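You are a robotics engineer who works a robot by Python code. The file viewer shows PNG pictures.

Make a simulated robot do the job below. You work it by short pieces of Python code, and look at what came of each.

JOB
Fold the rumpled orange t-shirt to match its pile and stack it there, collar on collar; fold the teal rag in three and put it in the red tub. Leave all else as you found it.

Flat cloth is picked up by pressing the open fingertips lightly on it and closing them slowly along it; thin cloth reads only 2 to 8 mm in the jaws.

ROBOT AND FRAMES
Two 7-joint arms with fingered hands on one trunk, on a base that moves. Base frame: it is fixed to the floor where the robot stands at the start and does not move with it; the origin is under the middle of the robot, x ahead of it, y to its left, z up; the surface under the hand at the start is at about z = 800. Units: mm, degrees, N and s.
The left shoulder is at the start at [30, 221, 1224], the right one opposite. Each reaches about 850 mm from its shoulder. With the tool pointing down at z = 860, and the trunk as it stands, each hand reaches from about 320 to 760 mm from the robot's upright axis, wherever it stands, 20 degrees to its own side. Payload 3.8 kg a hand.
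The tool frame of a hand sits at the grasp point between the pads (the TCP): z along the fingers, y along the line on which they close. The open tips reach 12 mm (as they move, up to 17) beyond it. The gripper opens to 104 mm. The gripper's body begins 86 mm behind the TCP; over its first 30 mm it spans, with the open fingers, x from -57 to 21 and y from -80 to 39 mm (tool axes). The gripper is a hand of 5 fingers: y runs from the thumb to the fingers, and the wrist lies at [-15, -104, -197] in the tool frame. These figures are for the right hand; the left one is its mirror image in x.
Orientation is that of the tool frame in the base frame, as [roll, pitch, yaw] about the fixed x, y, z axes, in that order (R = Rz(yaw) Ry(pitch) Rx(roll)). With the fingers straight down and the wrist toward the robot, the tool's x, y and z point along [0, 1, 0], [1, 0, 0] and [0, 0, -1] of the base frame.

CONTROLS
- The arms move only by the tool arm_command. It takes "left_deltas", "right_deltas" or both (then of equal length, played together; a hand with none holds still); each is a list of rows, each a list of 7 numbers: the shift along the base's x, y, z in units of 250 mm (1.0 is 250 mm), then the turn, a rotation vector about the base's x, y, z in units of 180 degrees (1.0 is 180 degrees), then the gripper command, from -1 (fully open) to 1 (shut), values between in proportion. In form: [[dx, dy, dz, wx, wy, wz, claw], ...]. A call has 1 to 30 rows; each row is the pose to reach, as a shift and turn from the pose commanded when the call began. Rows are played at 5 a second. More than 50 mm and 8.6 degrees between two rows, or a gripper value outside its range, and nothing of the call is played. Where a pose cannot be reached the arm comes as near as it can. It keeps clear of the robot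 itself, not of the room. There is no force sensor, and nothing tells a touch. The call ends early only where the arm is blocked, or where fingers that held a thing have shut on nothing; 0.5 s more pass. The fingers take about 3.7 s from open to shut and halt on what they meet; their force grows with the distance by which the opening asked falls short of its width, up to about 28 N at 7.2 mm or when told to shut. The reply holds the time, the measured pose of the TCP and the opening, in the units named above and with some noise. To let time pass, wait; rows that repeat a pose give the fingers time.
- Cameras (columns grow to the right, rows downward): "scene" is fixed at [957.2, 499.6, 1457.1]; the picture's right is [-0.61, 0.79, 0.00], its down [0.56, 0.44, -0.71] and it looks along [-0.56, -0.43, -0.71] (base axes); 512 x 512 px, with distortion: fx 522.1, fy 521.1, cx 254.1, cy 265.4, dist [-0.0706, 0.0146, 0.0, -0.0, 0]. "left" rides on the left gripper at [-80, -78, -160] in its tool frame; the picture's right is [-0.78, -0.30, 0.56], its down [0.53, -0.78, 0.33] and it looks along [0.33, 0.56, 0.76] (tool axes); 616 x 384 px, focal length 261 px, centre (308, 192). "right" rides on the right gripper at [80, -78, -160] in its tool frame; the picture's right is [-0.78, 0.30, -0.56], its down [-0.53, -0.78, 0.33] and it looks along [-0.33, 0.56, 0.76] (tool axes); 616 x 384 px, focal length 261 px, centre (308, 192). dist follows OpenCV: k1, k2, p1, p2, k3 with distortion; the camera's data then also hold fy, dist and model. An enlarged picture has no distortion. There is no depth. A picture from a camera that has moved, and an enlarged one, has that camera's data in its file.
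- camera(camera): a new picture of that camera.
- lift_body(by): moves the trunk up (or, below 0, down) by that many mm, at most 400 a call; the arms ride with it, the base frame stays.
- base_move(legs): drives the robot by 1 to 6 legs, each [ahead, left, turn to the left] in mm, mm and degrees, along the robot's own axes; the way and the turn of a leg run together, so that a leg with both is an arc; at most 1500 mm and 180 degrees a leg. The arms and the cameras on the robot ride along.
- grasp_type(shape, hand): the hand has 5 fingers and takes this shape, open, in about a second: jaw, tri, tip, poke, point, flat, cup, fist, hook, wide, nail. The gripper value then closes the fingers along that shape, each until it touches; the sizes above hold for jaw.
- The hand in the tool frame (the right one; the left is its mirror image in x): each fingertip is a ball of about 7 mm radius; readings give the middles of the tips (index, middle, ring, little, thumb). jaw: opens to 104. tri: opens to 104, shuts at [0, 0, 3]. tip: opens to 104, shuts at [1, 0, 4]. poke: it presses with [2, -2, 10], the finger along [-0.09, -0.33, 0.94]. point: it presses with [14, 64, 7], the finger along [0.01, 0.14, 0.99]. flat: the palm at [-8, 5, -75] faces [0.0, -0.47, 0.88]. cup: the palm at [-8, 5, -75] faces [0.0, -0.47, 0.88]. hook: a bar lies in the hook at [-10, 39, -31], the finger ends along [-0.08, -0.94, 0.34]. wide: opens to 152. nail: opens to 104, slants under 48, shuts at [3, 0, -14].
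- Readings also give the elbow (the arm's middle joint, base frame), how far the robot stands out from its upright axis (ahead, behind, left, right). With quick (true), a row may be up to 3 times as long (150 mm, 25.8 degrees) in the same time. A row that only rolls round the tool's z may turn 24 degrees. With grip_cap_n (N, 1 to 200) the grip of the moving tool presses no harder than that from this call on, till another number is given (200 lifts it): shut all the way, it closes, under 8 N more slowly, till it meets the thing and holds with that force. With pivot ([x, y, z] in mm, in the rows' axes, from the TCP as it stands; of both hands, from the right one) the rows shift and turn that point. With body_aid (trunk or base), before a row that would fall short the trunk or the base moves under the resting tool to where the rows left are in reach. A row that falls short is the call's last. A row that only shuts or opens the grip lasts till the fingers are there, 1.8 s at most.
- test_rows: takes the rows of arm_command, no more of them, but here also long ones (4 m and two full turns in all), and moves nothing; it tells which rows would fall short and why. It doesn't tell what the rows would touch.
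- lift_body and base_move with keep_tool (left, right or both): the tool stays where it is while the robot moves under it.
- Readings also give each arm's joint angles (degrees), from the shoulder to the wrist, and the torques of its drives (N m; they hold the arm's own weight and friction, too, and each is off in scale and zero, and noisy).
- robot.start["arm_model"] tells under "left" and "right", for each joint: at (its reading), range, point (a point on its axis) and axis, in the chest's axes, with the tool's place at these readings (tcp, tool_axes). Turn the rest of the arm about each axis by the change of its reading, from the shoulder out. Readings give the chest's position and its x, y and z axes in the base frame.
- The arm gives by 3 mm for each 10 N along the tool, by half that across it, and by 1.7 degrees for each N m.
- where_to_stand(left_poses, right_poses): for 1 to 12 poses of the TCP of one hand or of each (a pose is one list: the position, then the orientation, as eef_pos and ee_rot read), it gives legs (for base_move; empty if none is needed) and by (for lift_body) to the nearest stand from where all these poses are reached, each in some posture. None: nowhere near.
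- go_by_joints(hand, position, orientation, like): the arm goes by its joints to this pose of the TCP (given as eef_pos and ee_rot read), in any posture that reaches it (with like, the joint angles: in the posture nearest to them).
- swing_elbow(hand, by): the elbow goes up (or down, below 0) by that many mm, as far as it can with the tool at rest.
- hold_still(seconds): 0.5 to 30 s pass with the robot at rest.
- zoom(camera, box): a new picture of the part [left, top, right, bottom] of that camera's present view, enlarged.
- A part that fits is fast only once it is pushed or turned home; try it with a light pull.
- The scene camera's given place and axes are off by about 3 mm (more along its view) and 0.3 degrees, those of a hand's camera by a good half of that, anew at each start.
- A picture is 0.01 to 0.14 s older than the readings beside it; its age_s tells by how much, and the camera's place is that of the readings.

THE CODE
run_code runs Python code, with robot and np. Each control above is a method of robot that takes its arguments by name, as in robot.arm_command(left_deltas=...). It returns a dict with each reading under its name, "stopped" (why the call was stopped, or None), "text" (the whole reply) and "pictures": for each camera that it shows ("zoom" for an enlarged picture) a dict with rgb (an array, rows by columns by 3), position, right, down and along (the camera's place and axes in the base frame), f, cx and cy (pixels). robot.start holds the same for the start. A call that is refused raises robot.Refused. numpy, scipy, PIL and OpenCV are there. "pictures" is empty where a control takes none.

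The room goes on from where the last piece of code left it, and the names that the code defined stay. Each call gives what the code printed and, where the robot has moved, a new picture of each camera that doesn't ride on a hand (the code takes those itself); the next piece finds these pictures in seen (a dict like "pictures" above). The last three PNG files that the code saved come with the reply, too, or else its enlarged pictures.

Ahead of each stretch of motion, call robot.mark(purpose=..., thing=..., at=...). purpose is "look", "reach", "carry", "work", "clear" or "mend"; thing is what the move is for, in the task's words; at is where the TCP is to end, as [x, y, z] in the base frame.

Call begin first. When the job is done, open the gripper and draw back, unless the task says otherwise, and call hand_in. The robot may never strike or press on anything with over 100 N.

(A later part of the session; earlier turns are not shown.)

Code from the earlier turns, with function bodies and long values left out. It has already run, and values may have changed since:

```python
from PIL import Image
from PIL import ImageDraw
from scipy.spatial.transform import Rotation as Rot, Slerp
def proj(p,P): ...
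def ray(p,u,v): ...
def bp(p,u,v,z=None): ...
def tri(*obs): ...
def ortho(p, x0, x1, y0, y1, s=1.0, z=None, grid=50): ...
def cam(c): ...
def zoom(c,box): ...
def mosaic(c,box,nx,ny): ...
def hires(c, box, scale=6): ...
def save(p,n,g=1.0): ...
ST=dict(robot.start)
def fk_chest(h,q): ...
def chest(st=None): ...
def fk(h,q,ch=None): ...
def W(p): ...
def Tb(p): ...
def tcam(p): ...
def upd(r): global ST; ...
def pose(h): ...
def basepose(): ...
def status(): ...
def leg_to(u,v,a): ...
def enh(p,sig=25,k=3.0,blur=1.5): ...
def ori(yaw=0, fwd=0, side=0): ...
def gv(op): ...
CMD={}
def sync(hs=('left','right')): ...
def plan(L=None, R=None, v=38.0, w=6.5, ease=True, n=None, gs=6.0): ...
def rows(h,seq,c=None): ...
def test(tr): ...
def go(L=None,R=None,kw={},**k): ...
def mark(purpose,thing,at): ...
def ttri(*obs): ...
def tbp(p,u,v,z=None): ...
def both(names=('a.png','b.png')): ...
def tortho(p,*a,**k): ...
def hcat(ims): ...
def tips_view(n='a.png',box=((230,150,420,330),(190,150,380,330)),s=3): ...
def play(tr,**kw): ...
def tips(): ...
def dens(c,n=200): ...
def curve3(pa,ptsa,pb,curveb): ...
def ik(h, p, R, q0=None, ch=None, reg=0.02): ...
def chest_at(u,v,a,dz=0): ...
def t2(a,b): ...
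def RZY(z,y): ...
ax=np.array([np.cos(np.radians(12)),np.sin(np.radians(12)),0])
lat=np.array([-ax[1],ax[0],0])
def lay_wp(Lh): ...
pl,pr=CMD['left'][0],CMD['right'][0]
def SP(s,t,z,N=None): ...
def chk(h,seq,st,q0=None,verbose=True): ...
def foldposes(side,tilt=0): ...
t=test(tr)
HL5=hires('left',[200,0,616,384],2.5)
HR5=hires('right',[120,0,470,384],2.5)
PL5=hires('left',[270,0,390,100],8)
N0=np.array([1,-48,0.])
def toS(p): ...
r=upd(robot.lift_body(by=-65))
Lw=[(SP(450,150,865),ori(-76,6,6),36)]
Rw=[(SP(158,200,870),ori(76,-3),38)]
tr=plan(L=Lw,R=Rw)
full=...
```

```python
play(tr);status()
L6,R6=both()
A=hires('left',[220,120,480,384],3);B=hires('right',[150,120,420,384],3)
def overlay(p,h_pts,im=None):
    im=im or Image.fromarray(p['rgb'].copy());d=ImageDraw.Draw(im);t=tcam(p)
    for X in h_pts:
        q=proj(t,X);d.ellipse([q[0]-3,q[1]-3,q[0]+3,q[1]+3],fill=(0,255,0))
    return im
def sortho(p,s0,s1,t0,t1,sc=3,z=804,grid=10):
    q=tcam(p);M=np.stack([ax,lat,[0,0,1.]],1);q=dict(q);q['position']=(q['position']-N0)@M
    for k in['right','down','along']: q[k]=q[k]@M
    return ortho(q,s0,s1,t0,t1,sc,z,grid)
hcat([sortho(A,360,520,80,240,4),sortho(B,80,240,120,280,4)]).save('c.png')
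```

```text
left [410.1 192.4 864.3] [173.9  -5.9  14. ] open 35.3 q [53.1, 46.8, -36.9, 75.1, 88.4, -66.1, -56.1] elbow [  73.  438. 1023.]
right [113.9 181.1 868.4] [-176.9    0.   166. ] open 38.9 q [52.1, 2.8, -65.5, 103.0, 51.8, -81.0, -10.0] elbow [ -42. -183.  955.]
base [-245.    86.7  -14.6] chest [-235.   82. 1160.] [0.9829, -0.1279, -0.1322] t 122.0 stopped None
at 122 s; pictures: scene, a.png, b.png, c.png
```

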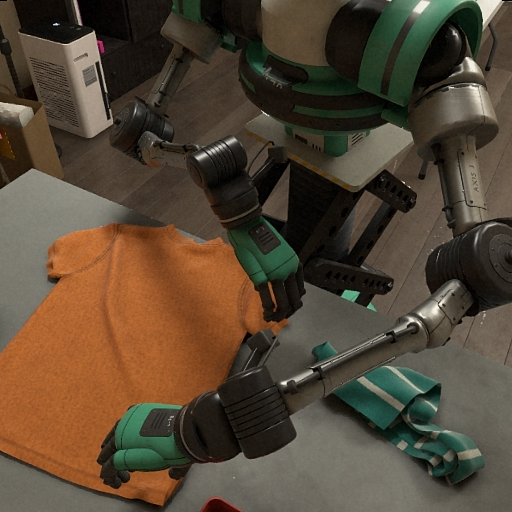

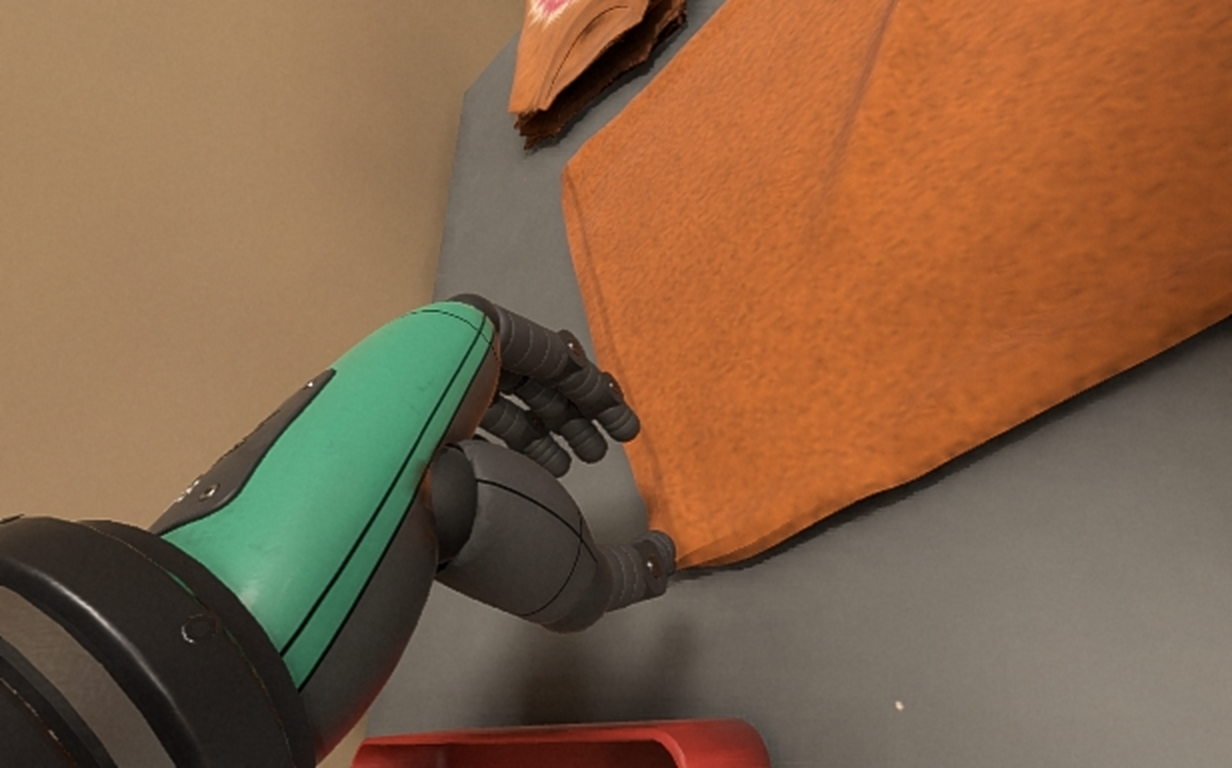

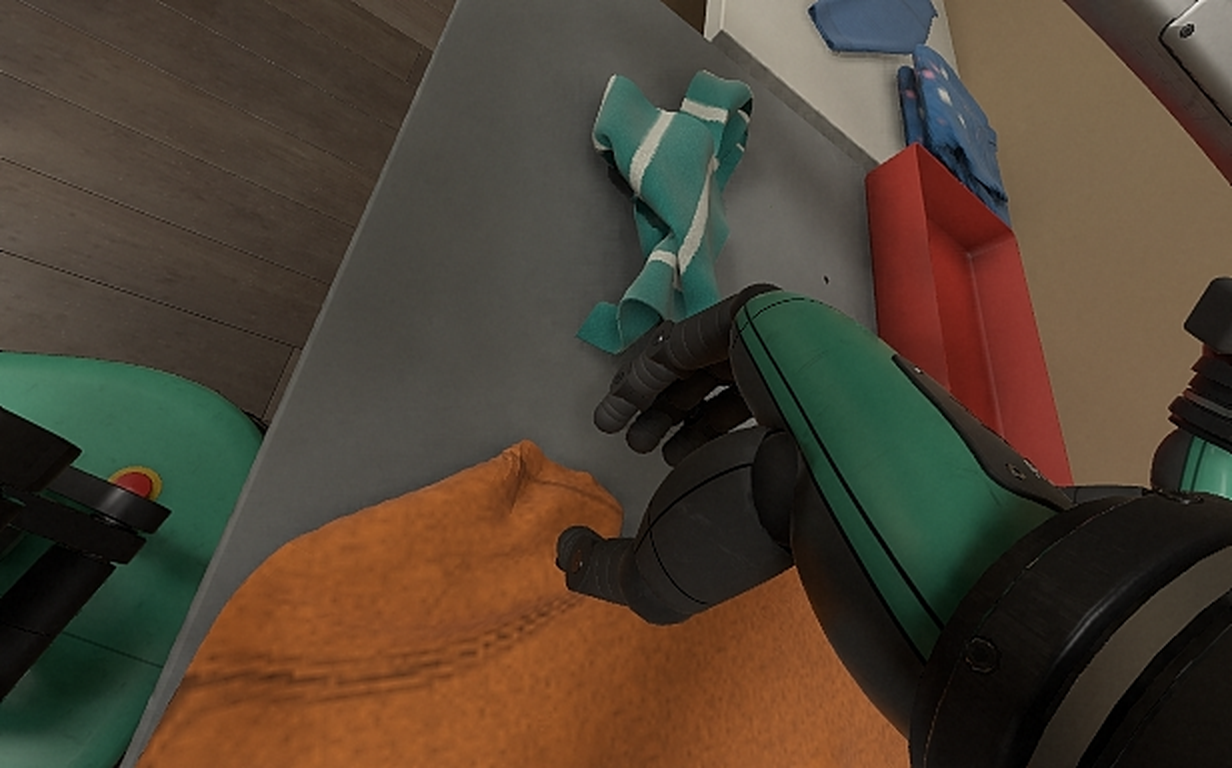

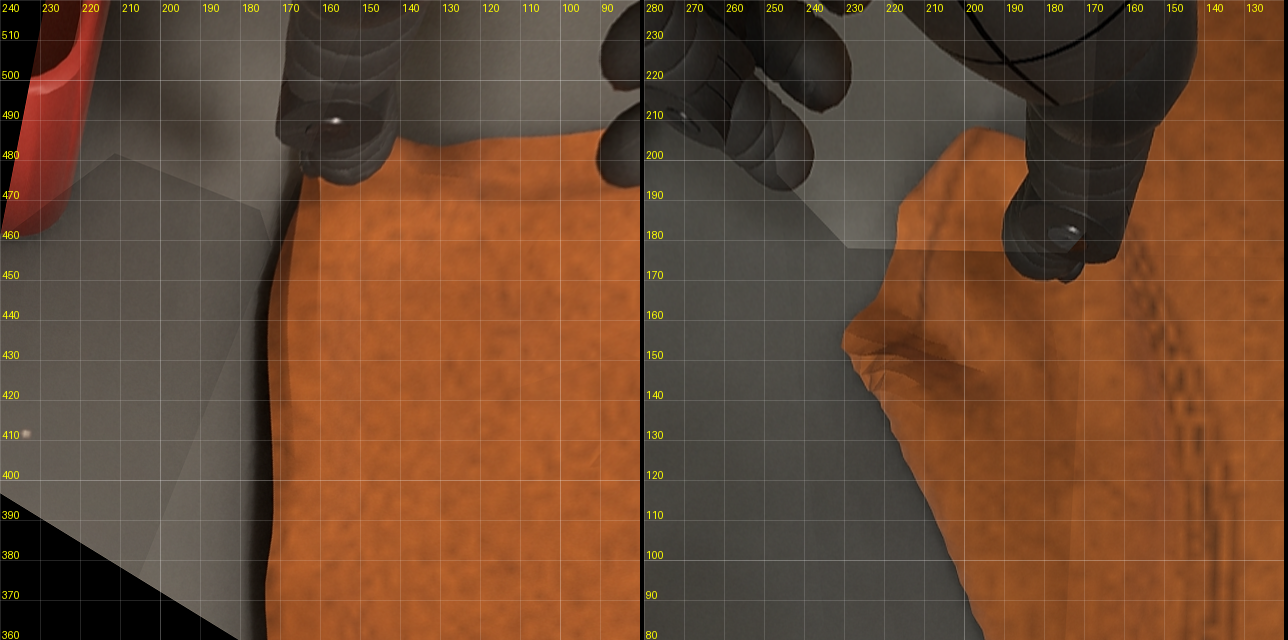

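```python
def dev():
    for h in['left','right']:
        p,R=pose(h);print(h,'S',toS(p).round(1),'dev',(p-CMD[h][0]).round(1),'open',ST[h+'_opening'],'tipsS',[toS(p+R@np.array(t)).round().tolist() for t in np.array(ST[h+'_fingertips'])[[0,1,2,4]]])
go(L=[(SP(448,154,835),ori(-74,6,5),36),(SP(448,154,811.5),None,36)],R=[(SP(160,206,835),ori(85,-3),42),(SP(160,206,811.5),None,42)],v=16)
dev();tips()
tips_view(box=((250,170,400,320),(220,170,370,320)))
```

```text
left S [448.1 154.2 817.3] dev [0.1 0.2 5.8] open 36.1 tipsS [[445.0, 129.0, 815.0], [462.0, 130.0, 817.0], [476.0, 131.0, 822.0], [447.0, 180.0, 812.0]]
right S [160.  207.2 813.5] dev [-0.3  1.2  2. ] open 42.3 tipsS [[162.0, 234.0, 810.0], [179.0, 230.0, 808.0], [195.0, 226.0, 813.0], [151.0, 179.0, 812.0]]
left [[-5.5, 24.7, 4.2], [11.8, 24.5, 3.8], [26.8, 25.6, 0.1], [42.2, 27.8, -13.1], [0.4, -26.0, 3.0]]
right [[6.2, 26.8, 2.6], [-11.3, 28.0, 4.2], [-27.8, 28.5, -0.8], [-42.4, 29.4, -12.0], [0.3, -29.2, 3.4]]
at 124 s; pictures: scene, a.png
```

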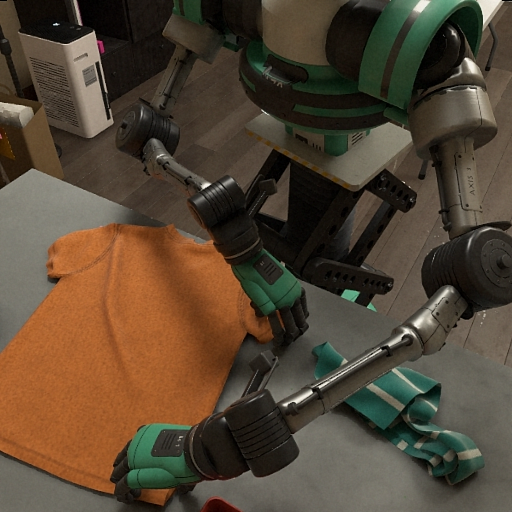

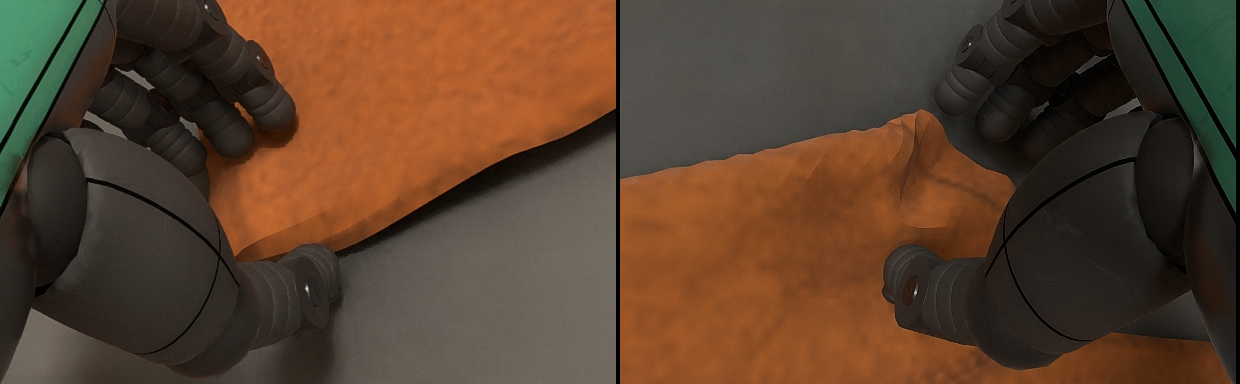

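```python
go(L=[(SP(448,154,814.3),ori(-74,3.5,4),33),(SP(448,154,814),ori(-74,5,4),13)],R=[(SP(160,206,811.3),ori(85,-1),39),(SP(160,206,811.3),ori(85,-2),15)],ease=False,gs=3.5)
dev();tips()
tips_view(box=((250,170,400,320),(220,170,370,320)))
save(zoom('scene',[100,420,220,512]),'b.png',.7)
```

```text
left S [447.3 153.7 814.4] dev [-0.6 -0.4  0.4] open 12.0 tipsS [[442.0, 143.0, 813.0], [459.0, 143.0, 814.0], [475.0, 146.0, 816.0], [446.0, 160.0, 812.0]]
right S [160.  207.2 813.4] dev [-0.2  1.2  2.1] open 14.3 tipsS [[158.0, 222.0, 809.0], [174.0, 218.0, 809.0], [191.0, 213.0, 812.0], [156.0, 194.0, 813.0]]
left [[-6.1, 10.6, 2.1], [11.0, 11.6, 2.4], [27.0, 9.3, 0.9], [42.5, 11.4, -12.4], [-0.7, -6.9, 1.5]]
right [[6.2, 14.2, 3.7], [-10.5, 14.5, 4.4], [-27.7, 14.5, 0.9], [-42.9, 17.0, -11.8], [-0.4, -13.5, 1.3]]
at 126 s; pictures: scene, a.png, b.png
```

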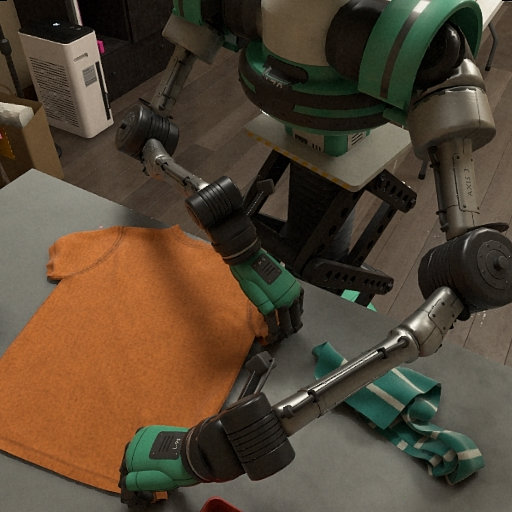

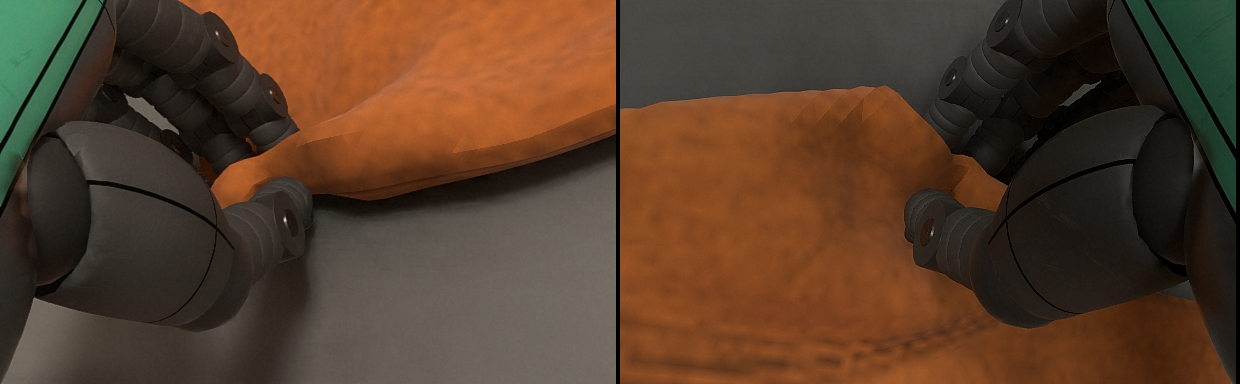

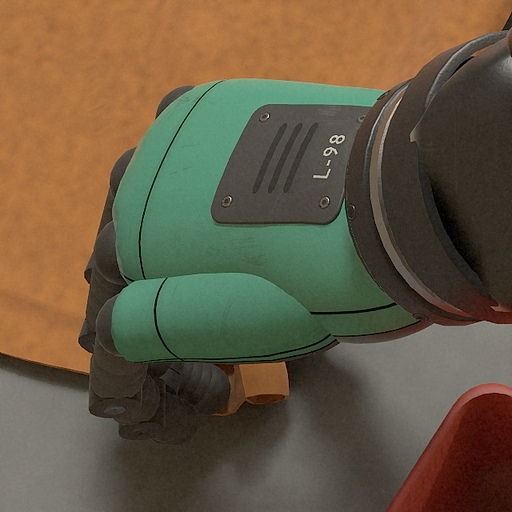

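```python
go(L=[(SP(448,154,812),ori(-74,5,4),0)],R=[(SP(160,206,811.3),ori(85,-2),0)],ease=False,gs=3.5)
dev();tips()
mark('work','orange t-shirt',SP(448,58,825))
go(L=[(SP(449,148,830),ori(-74,0,4),0),(SP(450,128,848),ori(-75,-8,4),0)],R=[(SP(159,194,845),ori(87,3),0),(SP(158,155,885),ori(90,10),0)],v=14)
dev();tips()
tips_view(box=((230,140,450,340),(170,140,390,340)))
```

```text
left S [448.1 153.8 815.2] dev [ 0.2 -0.1  3.2] open 2.8 tipsS [[437.0, 145.0, 811.0], [459.0, 147.0, 813.0], [475.0, 151.0, 816.0], [445.0, 157.0, 813.0]]
right S [160.6 206.  812.1] dev [0.6 0.2 0.8] open 4.8 tipsS [[153.0, 216.0, 810.0], [174.0, 210.0, 809.0], [189.0, 202.0, 811.0], [160.0, 205.0, 813.0]]
left [[-12.4, 7.6, 4.2], [9.9, 7.1, 3.6], [26.7, 4.9, 1.9], [43.3, 7.0, -11.5], [-2.6, -3.4, 1.6]]
right [[10.1, 7.6, 2.3], [-11.2, 8.2, 2.6], [-27.7, 4.9, 1.1], [-43.2, 6.9, -11.9], [-0.1, -0.7, -0.9]]
left S [449.8 127.4 847.7] dev [-0.  -0.6 -0.3] open 0.0 tipsS [[437.0, 121.0, 842.0], [462.0, 122.0, 844.0], [477.0, 127.0, 848.0], [449.0, 127.0, 848.0]]
right S [157.9 155.2 883.8] dev [-0.1  0.2 -1.2] open 1.4 tipsS [[149.0, 164.0, 882.0], [173.0, 162.0, 882.0], [186.0, 153.0, 884.0], [161.0, 156.0, 885.0]]
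left [[-14.0, 6.0, 4.2], [11.4, 6.3, 3.5], [26.6, 1.8, 1.2], [42.5, 4.4, -12.2], [-1.0, 0.3, -0.1]]
right [[10.3, 5.9, 2.8], [-13.3, 8.9, 3.4], [-28.2, 3.4, 0.9], [-43.1, 5.5, -12.8], [-2.4, 1.7, -1.1]]
at 130 s; pictures: scene, a.png
```

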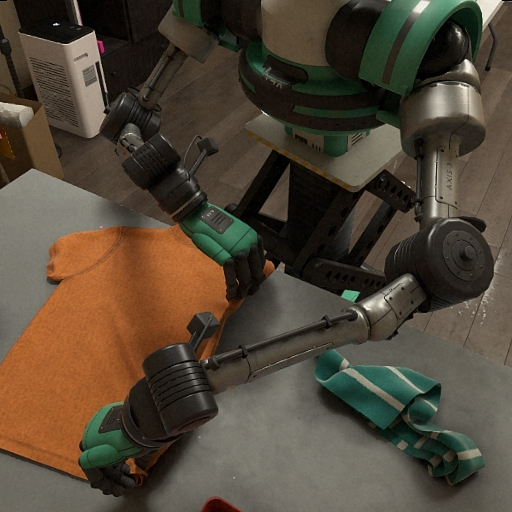

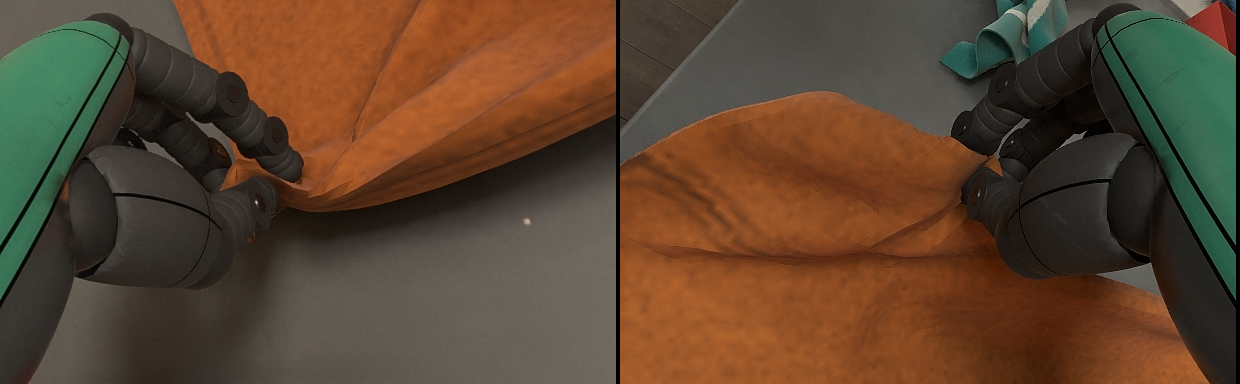

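```python
tr=plan(L=[(SP(451,102,852),ori(-76,-15,4),0),(SP(452,75,843),ori(-77,-23,4),0)],R=[(SP(158,100,900),ori(93,18),0),(SP(158,45,880),ori(96,27),0)],v=15)
t=test(tr);print(t)
if t.startswith('every'):
    play(tr);dev();tips();L7,R7=both();save(zoom('scene',[0,190,320,512]),'c.png',.85)
```

```text
every row is in reach
left S [451.9  75.  842.2] dev [-0.1 -0.  -0.8] open 0.0 tipsS [[438.0, 71.0, 835.0], [464.0, 71.0, 837.0], [479.0, 74.0, 842.0], [451.0, 75.0, 842.0]]
right S [158.2  44.7 878.5] dev [ 0.3 -0.2 -1.5] open 1.1 tipsS [[149.0, 52.0, 879.0], [172.0, 54.0, 879.0], [187.0, 45.0, 879.0], [161.0, 47.0, 881.0]]
left [[-14.0, 6.0, 4.2], [11.4, 6.3, 3.5], [26.6, 1.8, 1.2], [42.5, 4.4, -12.2], [-1.0, 0.3, -0.1]]
right [[10.3, 5.9, 2.8], [-13.2, 10.0, 4.2], [-28.2, 3.4, 0.9], [-43.1, 5.5, -12.8], [-2.9, 3.3, -1.2]]
at 133 s; pictures: scene, a.png, b.png, c.png
```

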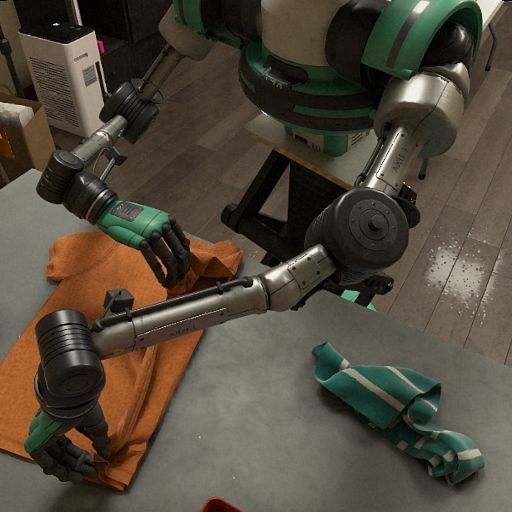

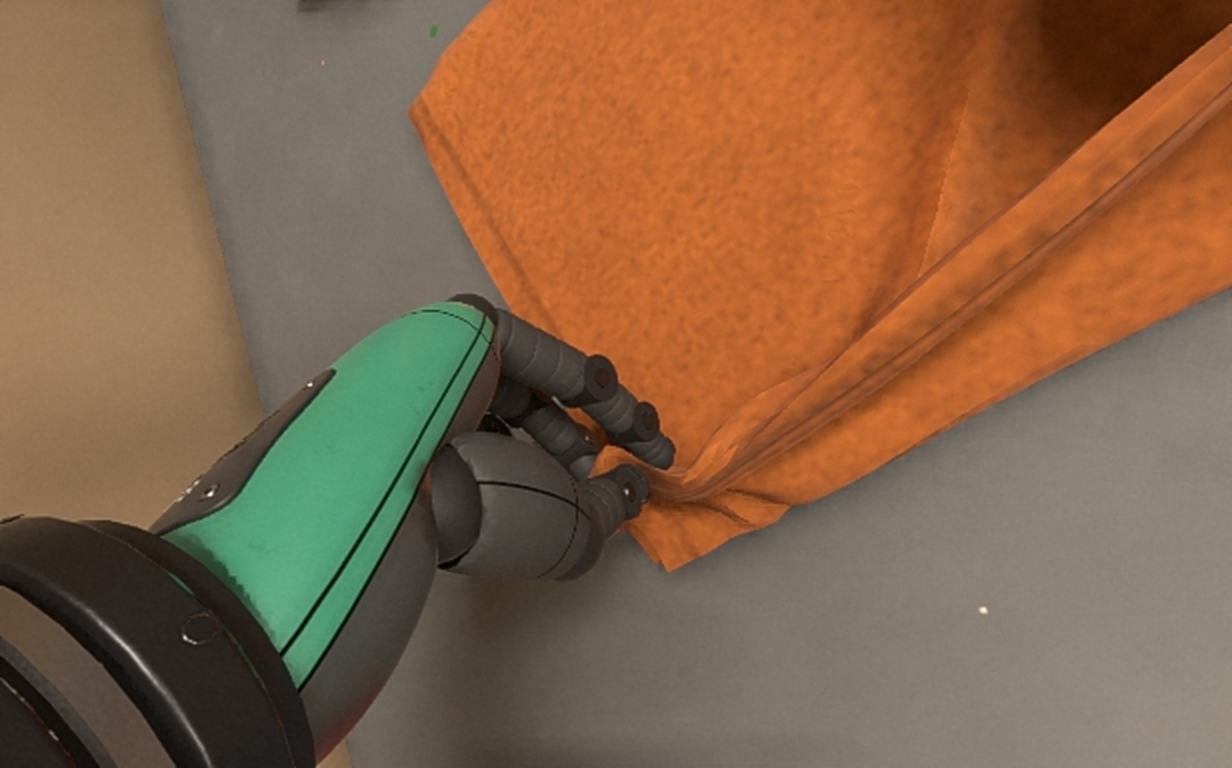

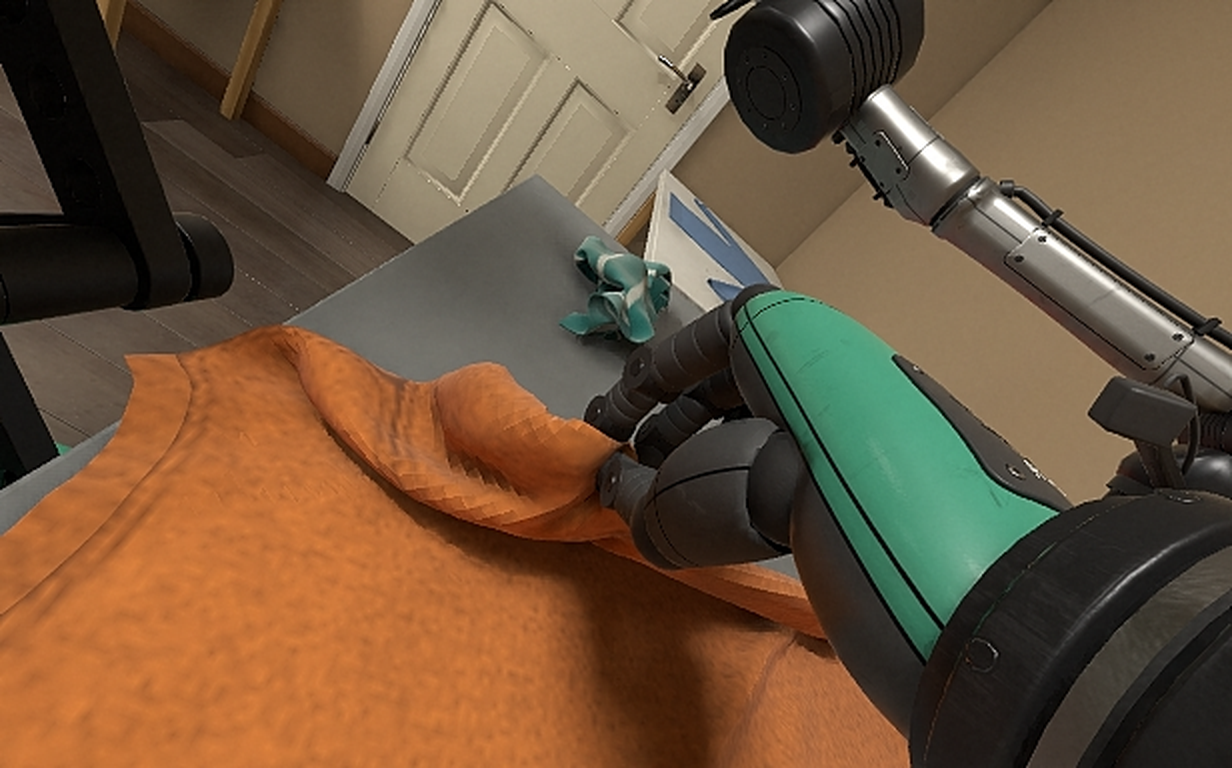

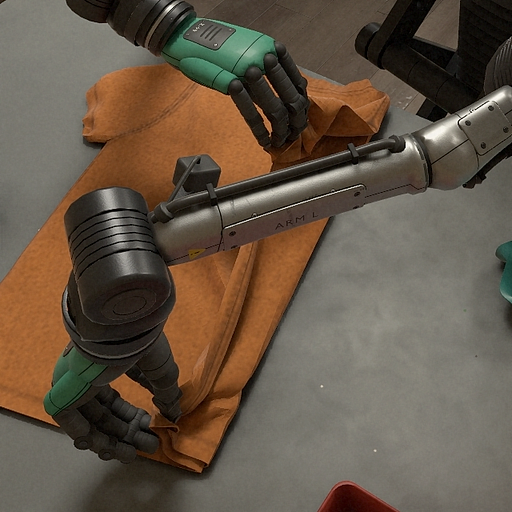

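```python
S7=hires('scene',[0,190,320,512],3.5)
hcat([sortho(S7,-30,520,-250,200,1.6,808,50),sortho(hires('left',[180,0,616,330],2.5),100,520,-200,200,2,808,50)]).save('a.png')
save(hires('scene',[60,390,180,500],7),'b.png',.8)
save(hires('scene',[160,215,260,300],8),'c.png',.8)
```

```text
at 133 s; pictures: a.png, b.png, c.png
```

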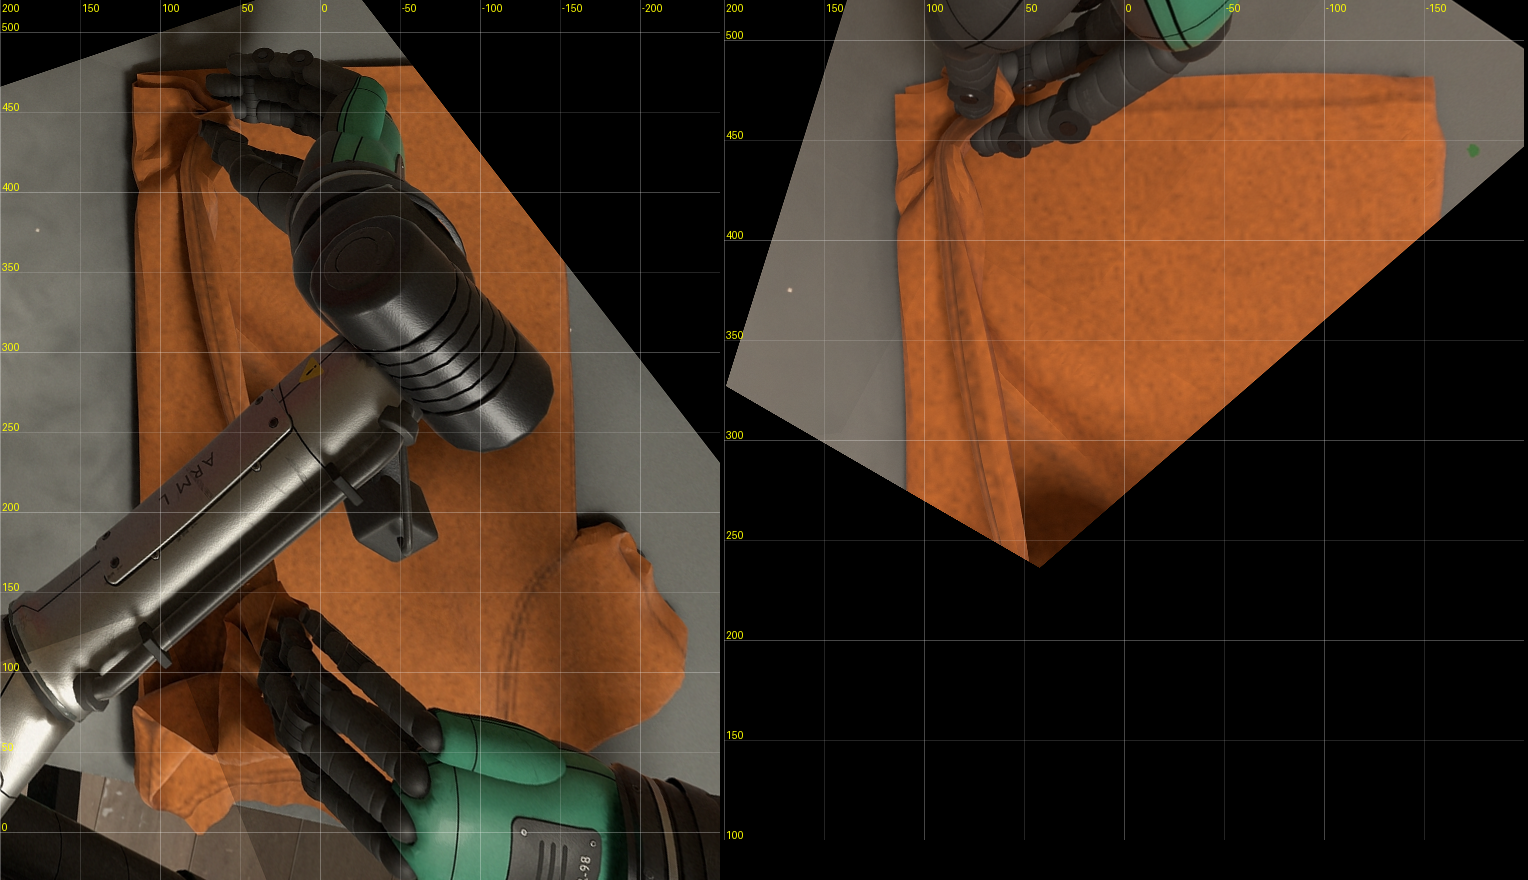

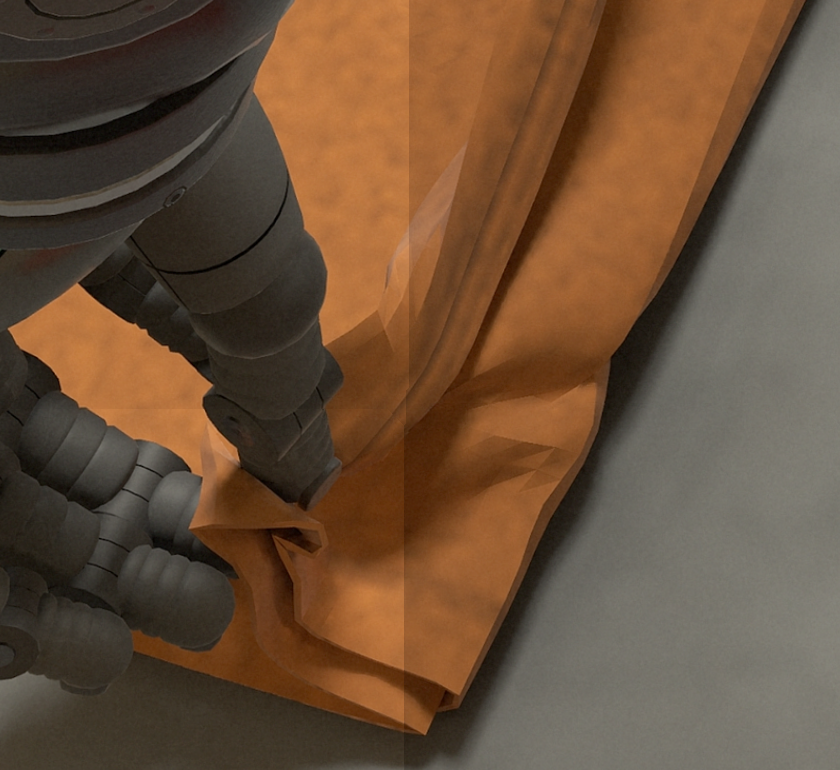

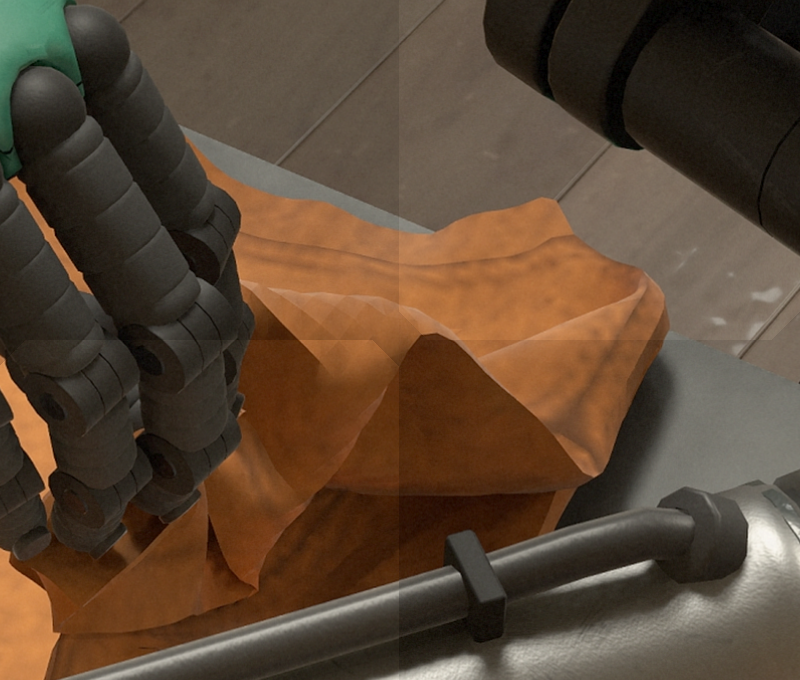

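```python
Lw=[(SP(454,48,828),ori(-78,-25,4),0),(SP(454,46,829),None,30),(SP(454,22,838),ori(-76,-22,4),34),(SP(440,0,895),ori(-68,-10,4),38)]
Rw=[(SP(160,8,830),ori(100,33),0),(SP(160,4,831),None,28),(SP(160,-25,838),ori(98,28),32),(SP(175,-70,900),ori(88,12),36)]
tr=plan(L=Lw,R=Rw,v=15,gs=6);t=test(tr);print(len(tr['left']),t)
if t.startswith('every'):
    play(plan(L=Lw[:1],R=Rw[:1],v=15));dev()
    mark('clear','orange t-shirt',Lw[-1][0])
    play(plan(L=Lw[1:],R=Rw[1:],v=18,gs=6));dev()
    L7,R7=both();S7=hires('scene',[0,190,320,512],3.5);sortho(S7,-30,520,-250,200,1.6,808,50).save('c.png')
```

```text
18 every row is in reach
left S [454.   47.9 827.7] dev [ 0.  -0.1 -0.3] open 0.0 tipsS [[440.0, 44.0, 820.0], [466.0, 44.0, 823.0], [481.0, 47.0, 828.0], [453.0, 48.0, 828.0]]
right S [160.6   7.7 828.1] dev [ 0.6 -0.2 -1.9] open 1.1 tipsS [[150.0, 15.0, 829.0], [174.0, 18.0, 830.0], [189.0, 10.0, 829.0], [164.0, 10.0, 831.0]]
left S [ 4.398e+02 -4.000e-01  8.945e+02] dev [-0.1 -0.4 -0.5] open 35.3 tipsS [[438.0, -24.0, 886.0], [455.0, -22.0, 888.0], [472.0, -21.0, 892.0], [436.0, 26.0, 896.0]]
right S [174.9 -70.  898.2] dev [-0.1 -0.1 -1.8] open 36.4 tipsS [[175.0, -44.0, 899.0], [192.0, -48.0, 900.0], [209.0, -53.0, 902.0], [169.0, -94.0, 890.0]]
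at 139 s; pictures: scene, a.png, b.png, c.png
```

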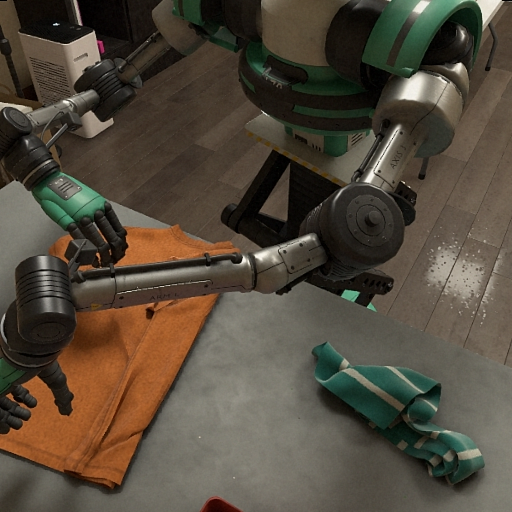

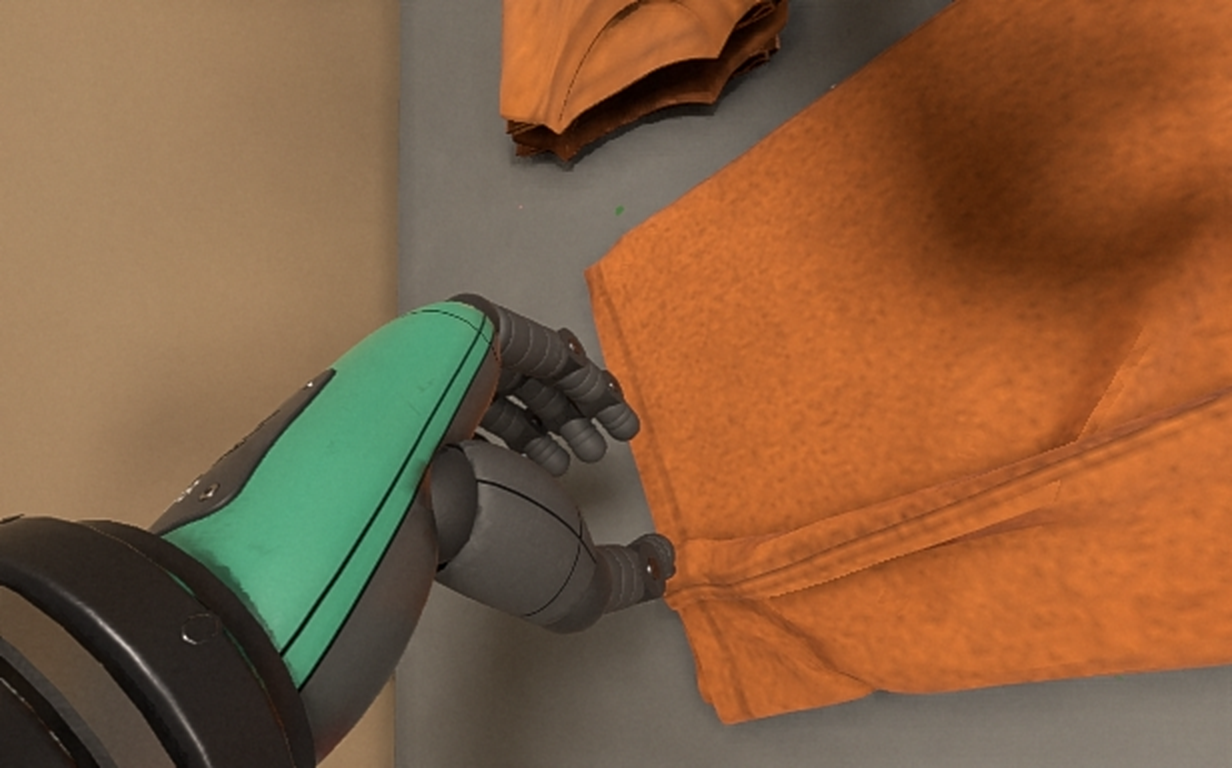

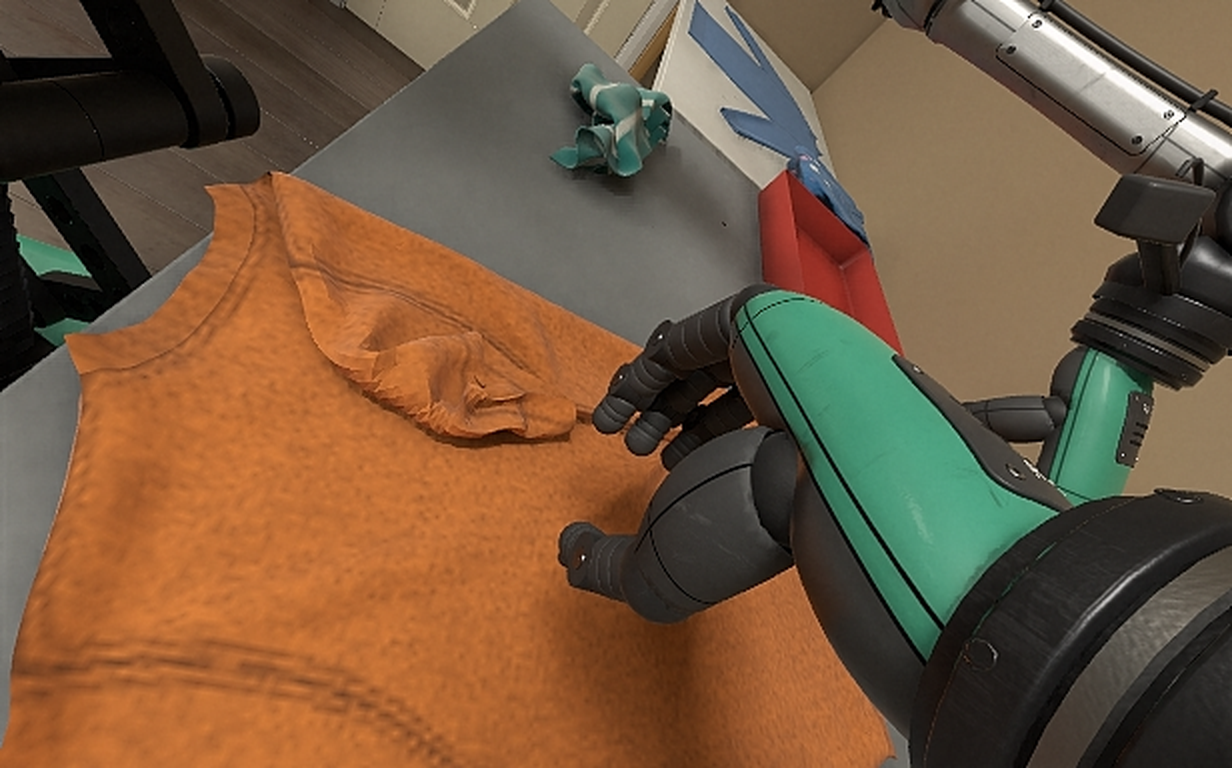

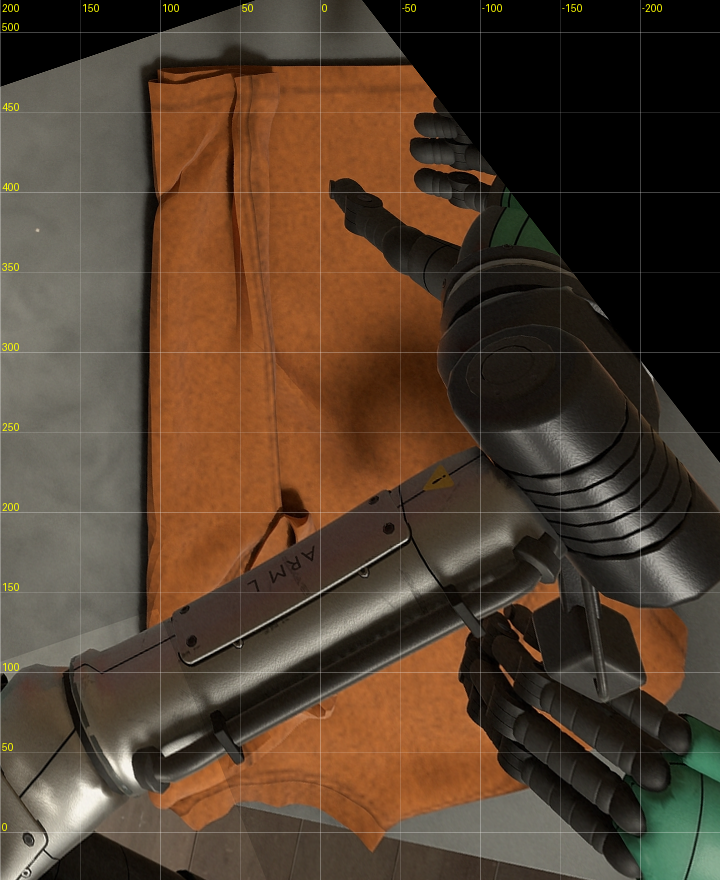

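```python
A=hires('left',[200,0,616,384],2.5);B=hires('right',[0,60,480,384],2.5)
hcat([sortho(A,150,520,-280,150,2,806,25),sortho(B,-30,340,-200,150,2,806,25)]).save('a.png')
```

```text
at 139 s; pictures: a.png
```

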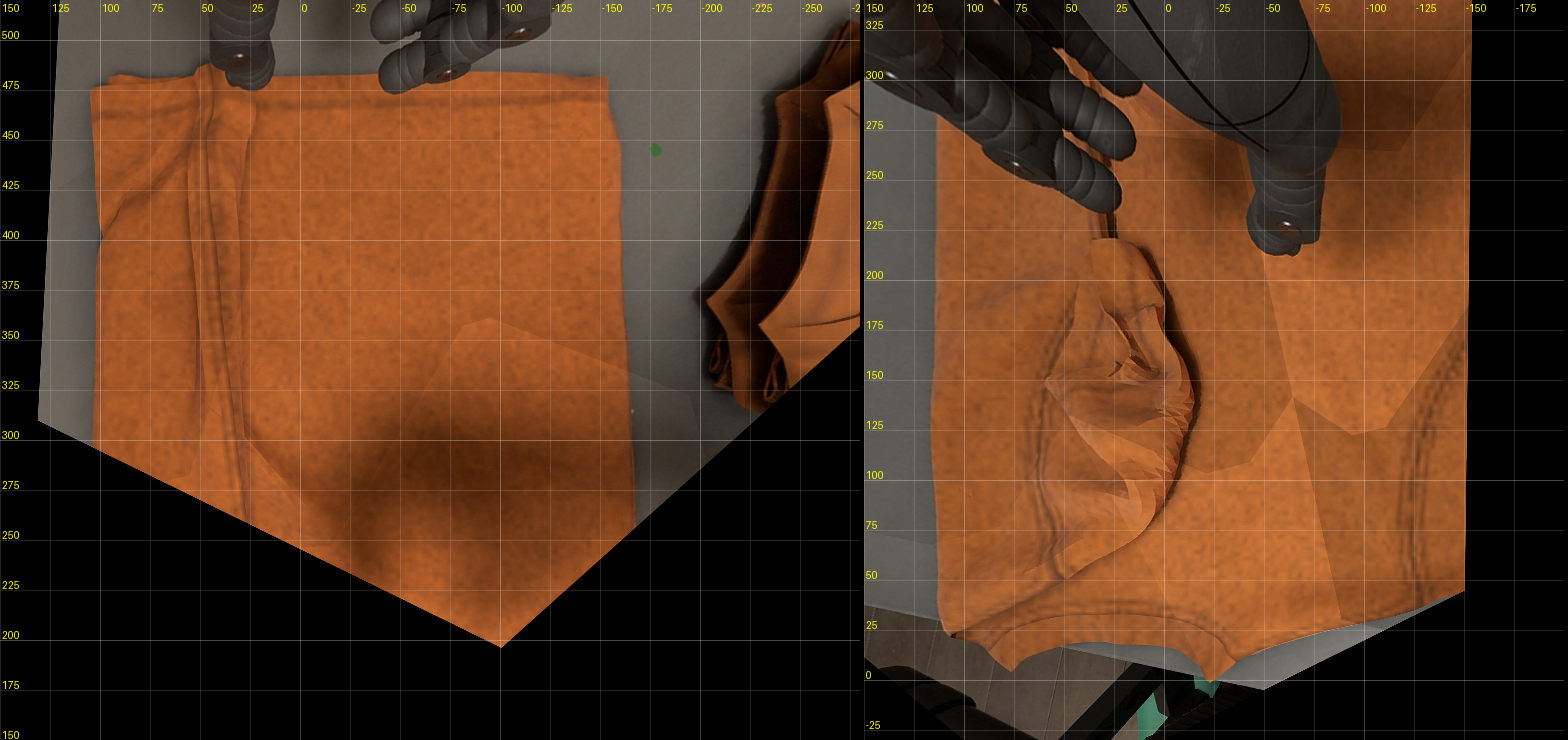

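```python
def remap(wp,st,dz=0):
    b=basepose(); Rz=Rot.from_euler('z',b[2]-st[2],degrees=True).as_matrix()
    return [(np.array([b[0],b[1],-dz])+Rz@(np.asarray(p,float)-[st[0],st[1],0]),Rz@R,g) for p,R,g in wp]
def emu(L,R,st,dz=0):
    return test(plan(L=remap(L,st,dz) if L else None,R=remap(R,st,dz) if R else None))
def rightfold(tl=10):
    Rw=[(SP(450,-138,870),ori(98,4,-tl),36),(SP(450,-141,812),ori(98,4,-tl),36),(SP(450,-90,852),ori(100,-15,-tl),0),(SP(452,-43,826),ori(102,-25,-tl),0),(SP(445,0,880),ori(96,-15,-tl),34)]
    Lw=[(SP(150,-195,875),ori(-50,-1),42),(SP(150,-200,812),ori(-50,-1),42),(SP(150,-90,900),ori(-65,18),0),(SP(150,13,832),ori(-72,33),0),(SP(160,80,890),ori(-62,15),34)]
    return Lw,Rw
for st in [(-245,-130,25),(-245,-150,20),(-245,-170,28),(-245,-110,18)]:
    for tl in [8,14]:
        print(st,tl,emu(*rightfold(tl),st))
# knee bar position
R7=cam('right')
print(tbp(R7,258/2,100/2,750),tbp(R7,258/2,100/2,770),tbp(R7,258/2,100/2,790))
S=cam('scene');print(ttri((R7,245/2,100/2),(S,322,268)))
save(hires('scene',[210,170,400,320],5),'a.png',.5)
```

```text
(-245, -130, 25) 8 right hand would fall short: row 24, 25, 26 (row 24: the arm is stretched; short by 11.0 mm and 2.0 degrees; another posture of the arm reaches the last pose; with body_aid the robot looks for a place from which the rows are in reach)
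(-245, -130, 25) 14 every row is in reach
(-245, -150, 20) 8 right hand would fall short: row 14, 15, 16, 17, 18, 19, 20, 21, 22, 23, 24, 25, 26, 27, 28, 29, 30 (row 14: the arm is stretched; short by 26.0 mm and 0.0 degrees; the last pose is in reach with the trunk moved by -50.0 mm; with body_aid the robot looks for a place from which the rows are in reach)
(-245, -150, 20) 14 right hand would fall short: row 23, 24, 25, 26, 27, 28, 29 (row 23: the arm is stretched; short by 18.0 mm and 3.0 degrees; the last pose is in reach with the trunk moved by -150.0 mm; with body_aid the robot looks for a place from which the rows are in reach)
(-245, -170, 28) 8 right hand would fall short: row 23, 24, 25, 26, 27, 28, 29 (row 23: the arm is stretched; short by 8.0 mm and 1.0 degrees; another posture of the arm reaches the last pose; with body_aid the robot looks for a place from which the rows are in reach)
(-245, -170, 28) 14 every row is in reach
(-245, -110, 18) 8 right hand would fall short: row 13, 14, 15, 21, 22, 23, 24, 25, 26, 27, 28, 29, 30 (row 13: the arm is stretched; short by 9.0 mm and 0.0 degrees; the last pose is in reach with the trunk moved by -50.0 mm; with body_aid the robot looks for a place from which the rows are in reach)
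(-245, -110, 18) 14 right hand would fall short: row 24, 25 (row 24: the arm is stretched; short by 7.0 mm and 1.0 degrees; another posture of the arm reaches the last pose; with body_aid the robot looks for a place from which the rows are in reach)
[-64.9 176.  750. ] [-53.4 151.  770. ] [-41.8 126.  790. ]
(array([-83.5, 184.1, 744.8]), array([10.3, 10.3]))
at 139 s; pictures: scene, a.png
```

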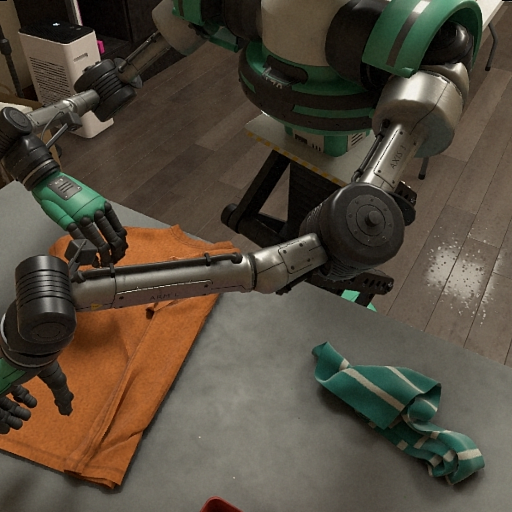

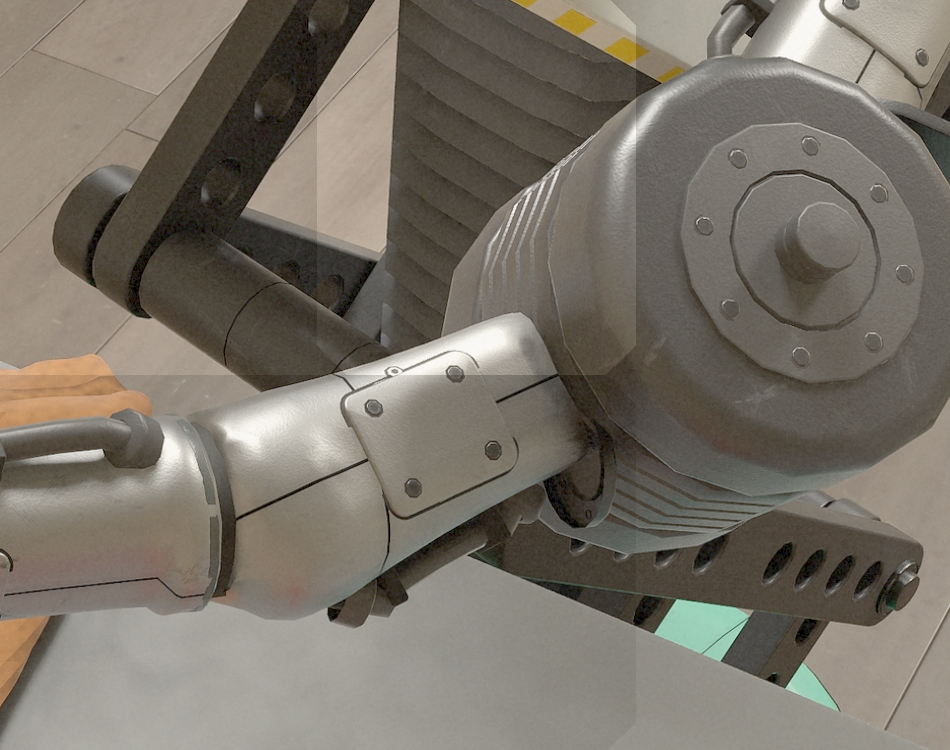

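```python
st=(-238,-150,28)
Lw,Rw=rightfold(11);print(emu(Lw,Rw,st))
Lm=remap([(SP(150,-185,890),ori(-50,-1),42)],st);Rm=remap([(SP(440,-135,895),ori(98,4,-11),36)],st);print(Lm[0][0],Rm[0][0])
tr=plan(L=[([270,-10,905],ori(-72,-3),40)]+Lm,R=[([250,-260,905],ori(70,8,-5),36)]+Rm,v=36);t=test(tr);print(len(tr['left']),t)
if t.startswith('every'):
    mark('reach','orange t-shirt',SP(450,-141,812))
    play(tr)
    r=upd(robot.base_move(legs=[leg_to(*st)]));sync();status()
    L8,R8=both()
    A=hires('left',[200,100,480,384],3);B=hires('right',[150,100,420,384],3)
    hcat([sortho(A,60,240,-280,-100,4),sortho(B,350,530,-220,-40,4)]).save('c.png')
```

```text
every row is in reach
[  34.91532209 -235.60257839  890.        ] [ 309.97153568 -340.21653236  895.        ]
16 every row is in reach
left [ 185.9 -198.5  888.6] [-1.789e+02  1.000e-01  4.010e+01] open 40.6 q [65.5, -2.8, -73.6, 93.1, 52.6, -71.4, 8.1] elbow [ -58.  145. 1008.]
right [458.8 -88.  893.3] [ 176.    11.  -171.7] open 36.4 q [60.8, 37.1, -31.7, 62.8, 81.2, -76.0, -68.7] elbow [ 173. -371. 1030.]
base [-239.2 -153.5   28.2] chest [-228. -150. 1160.] [0.807, 0.5755, -0.1327] t 145.1 stopped None
at 145 s; pictures: scene, a.png, b.png, c.png
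```

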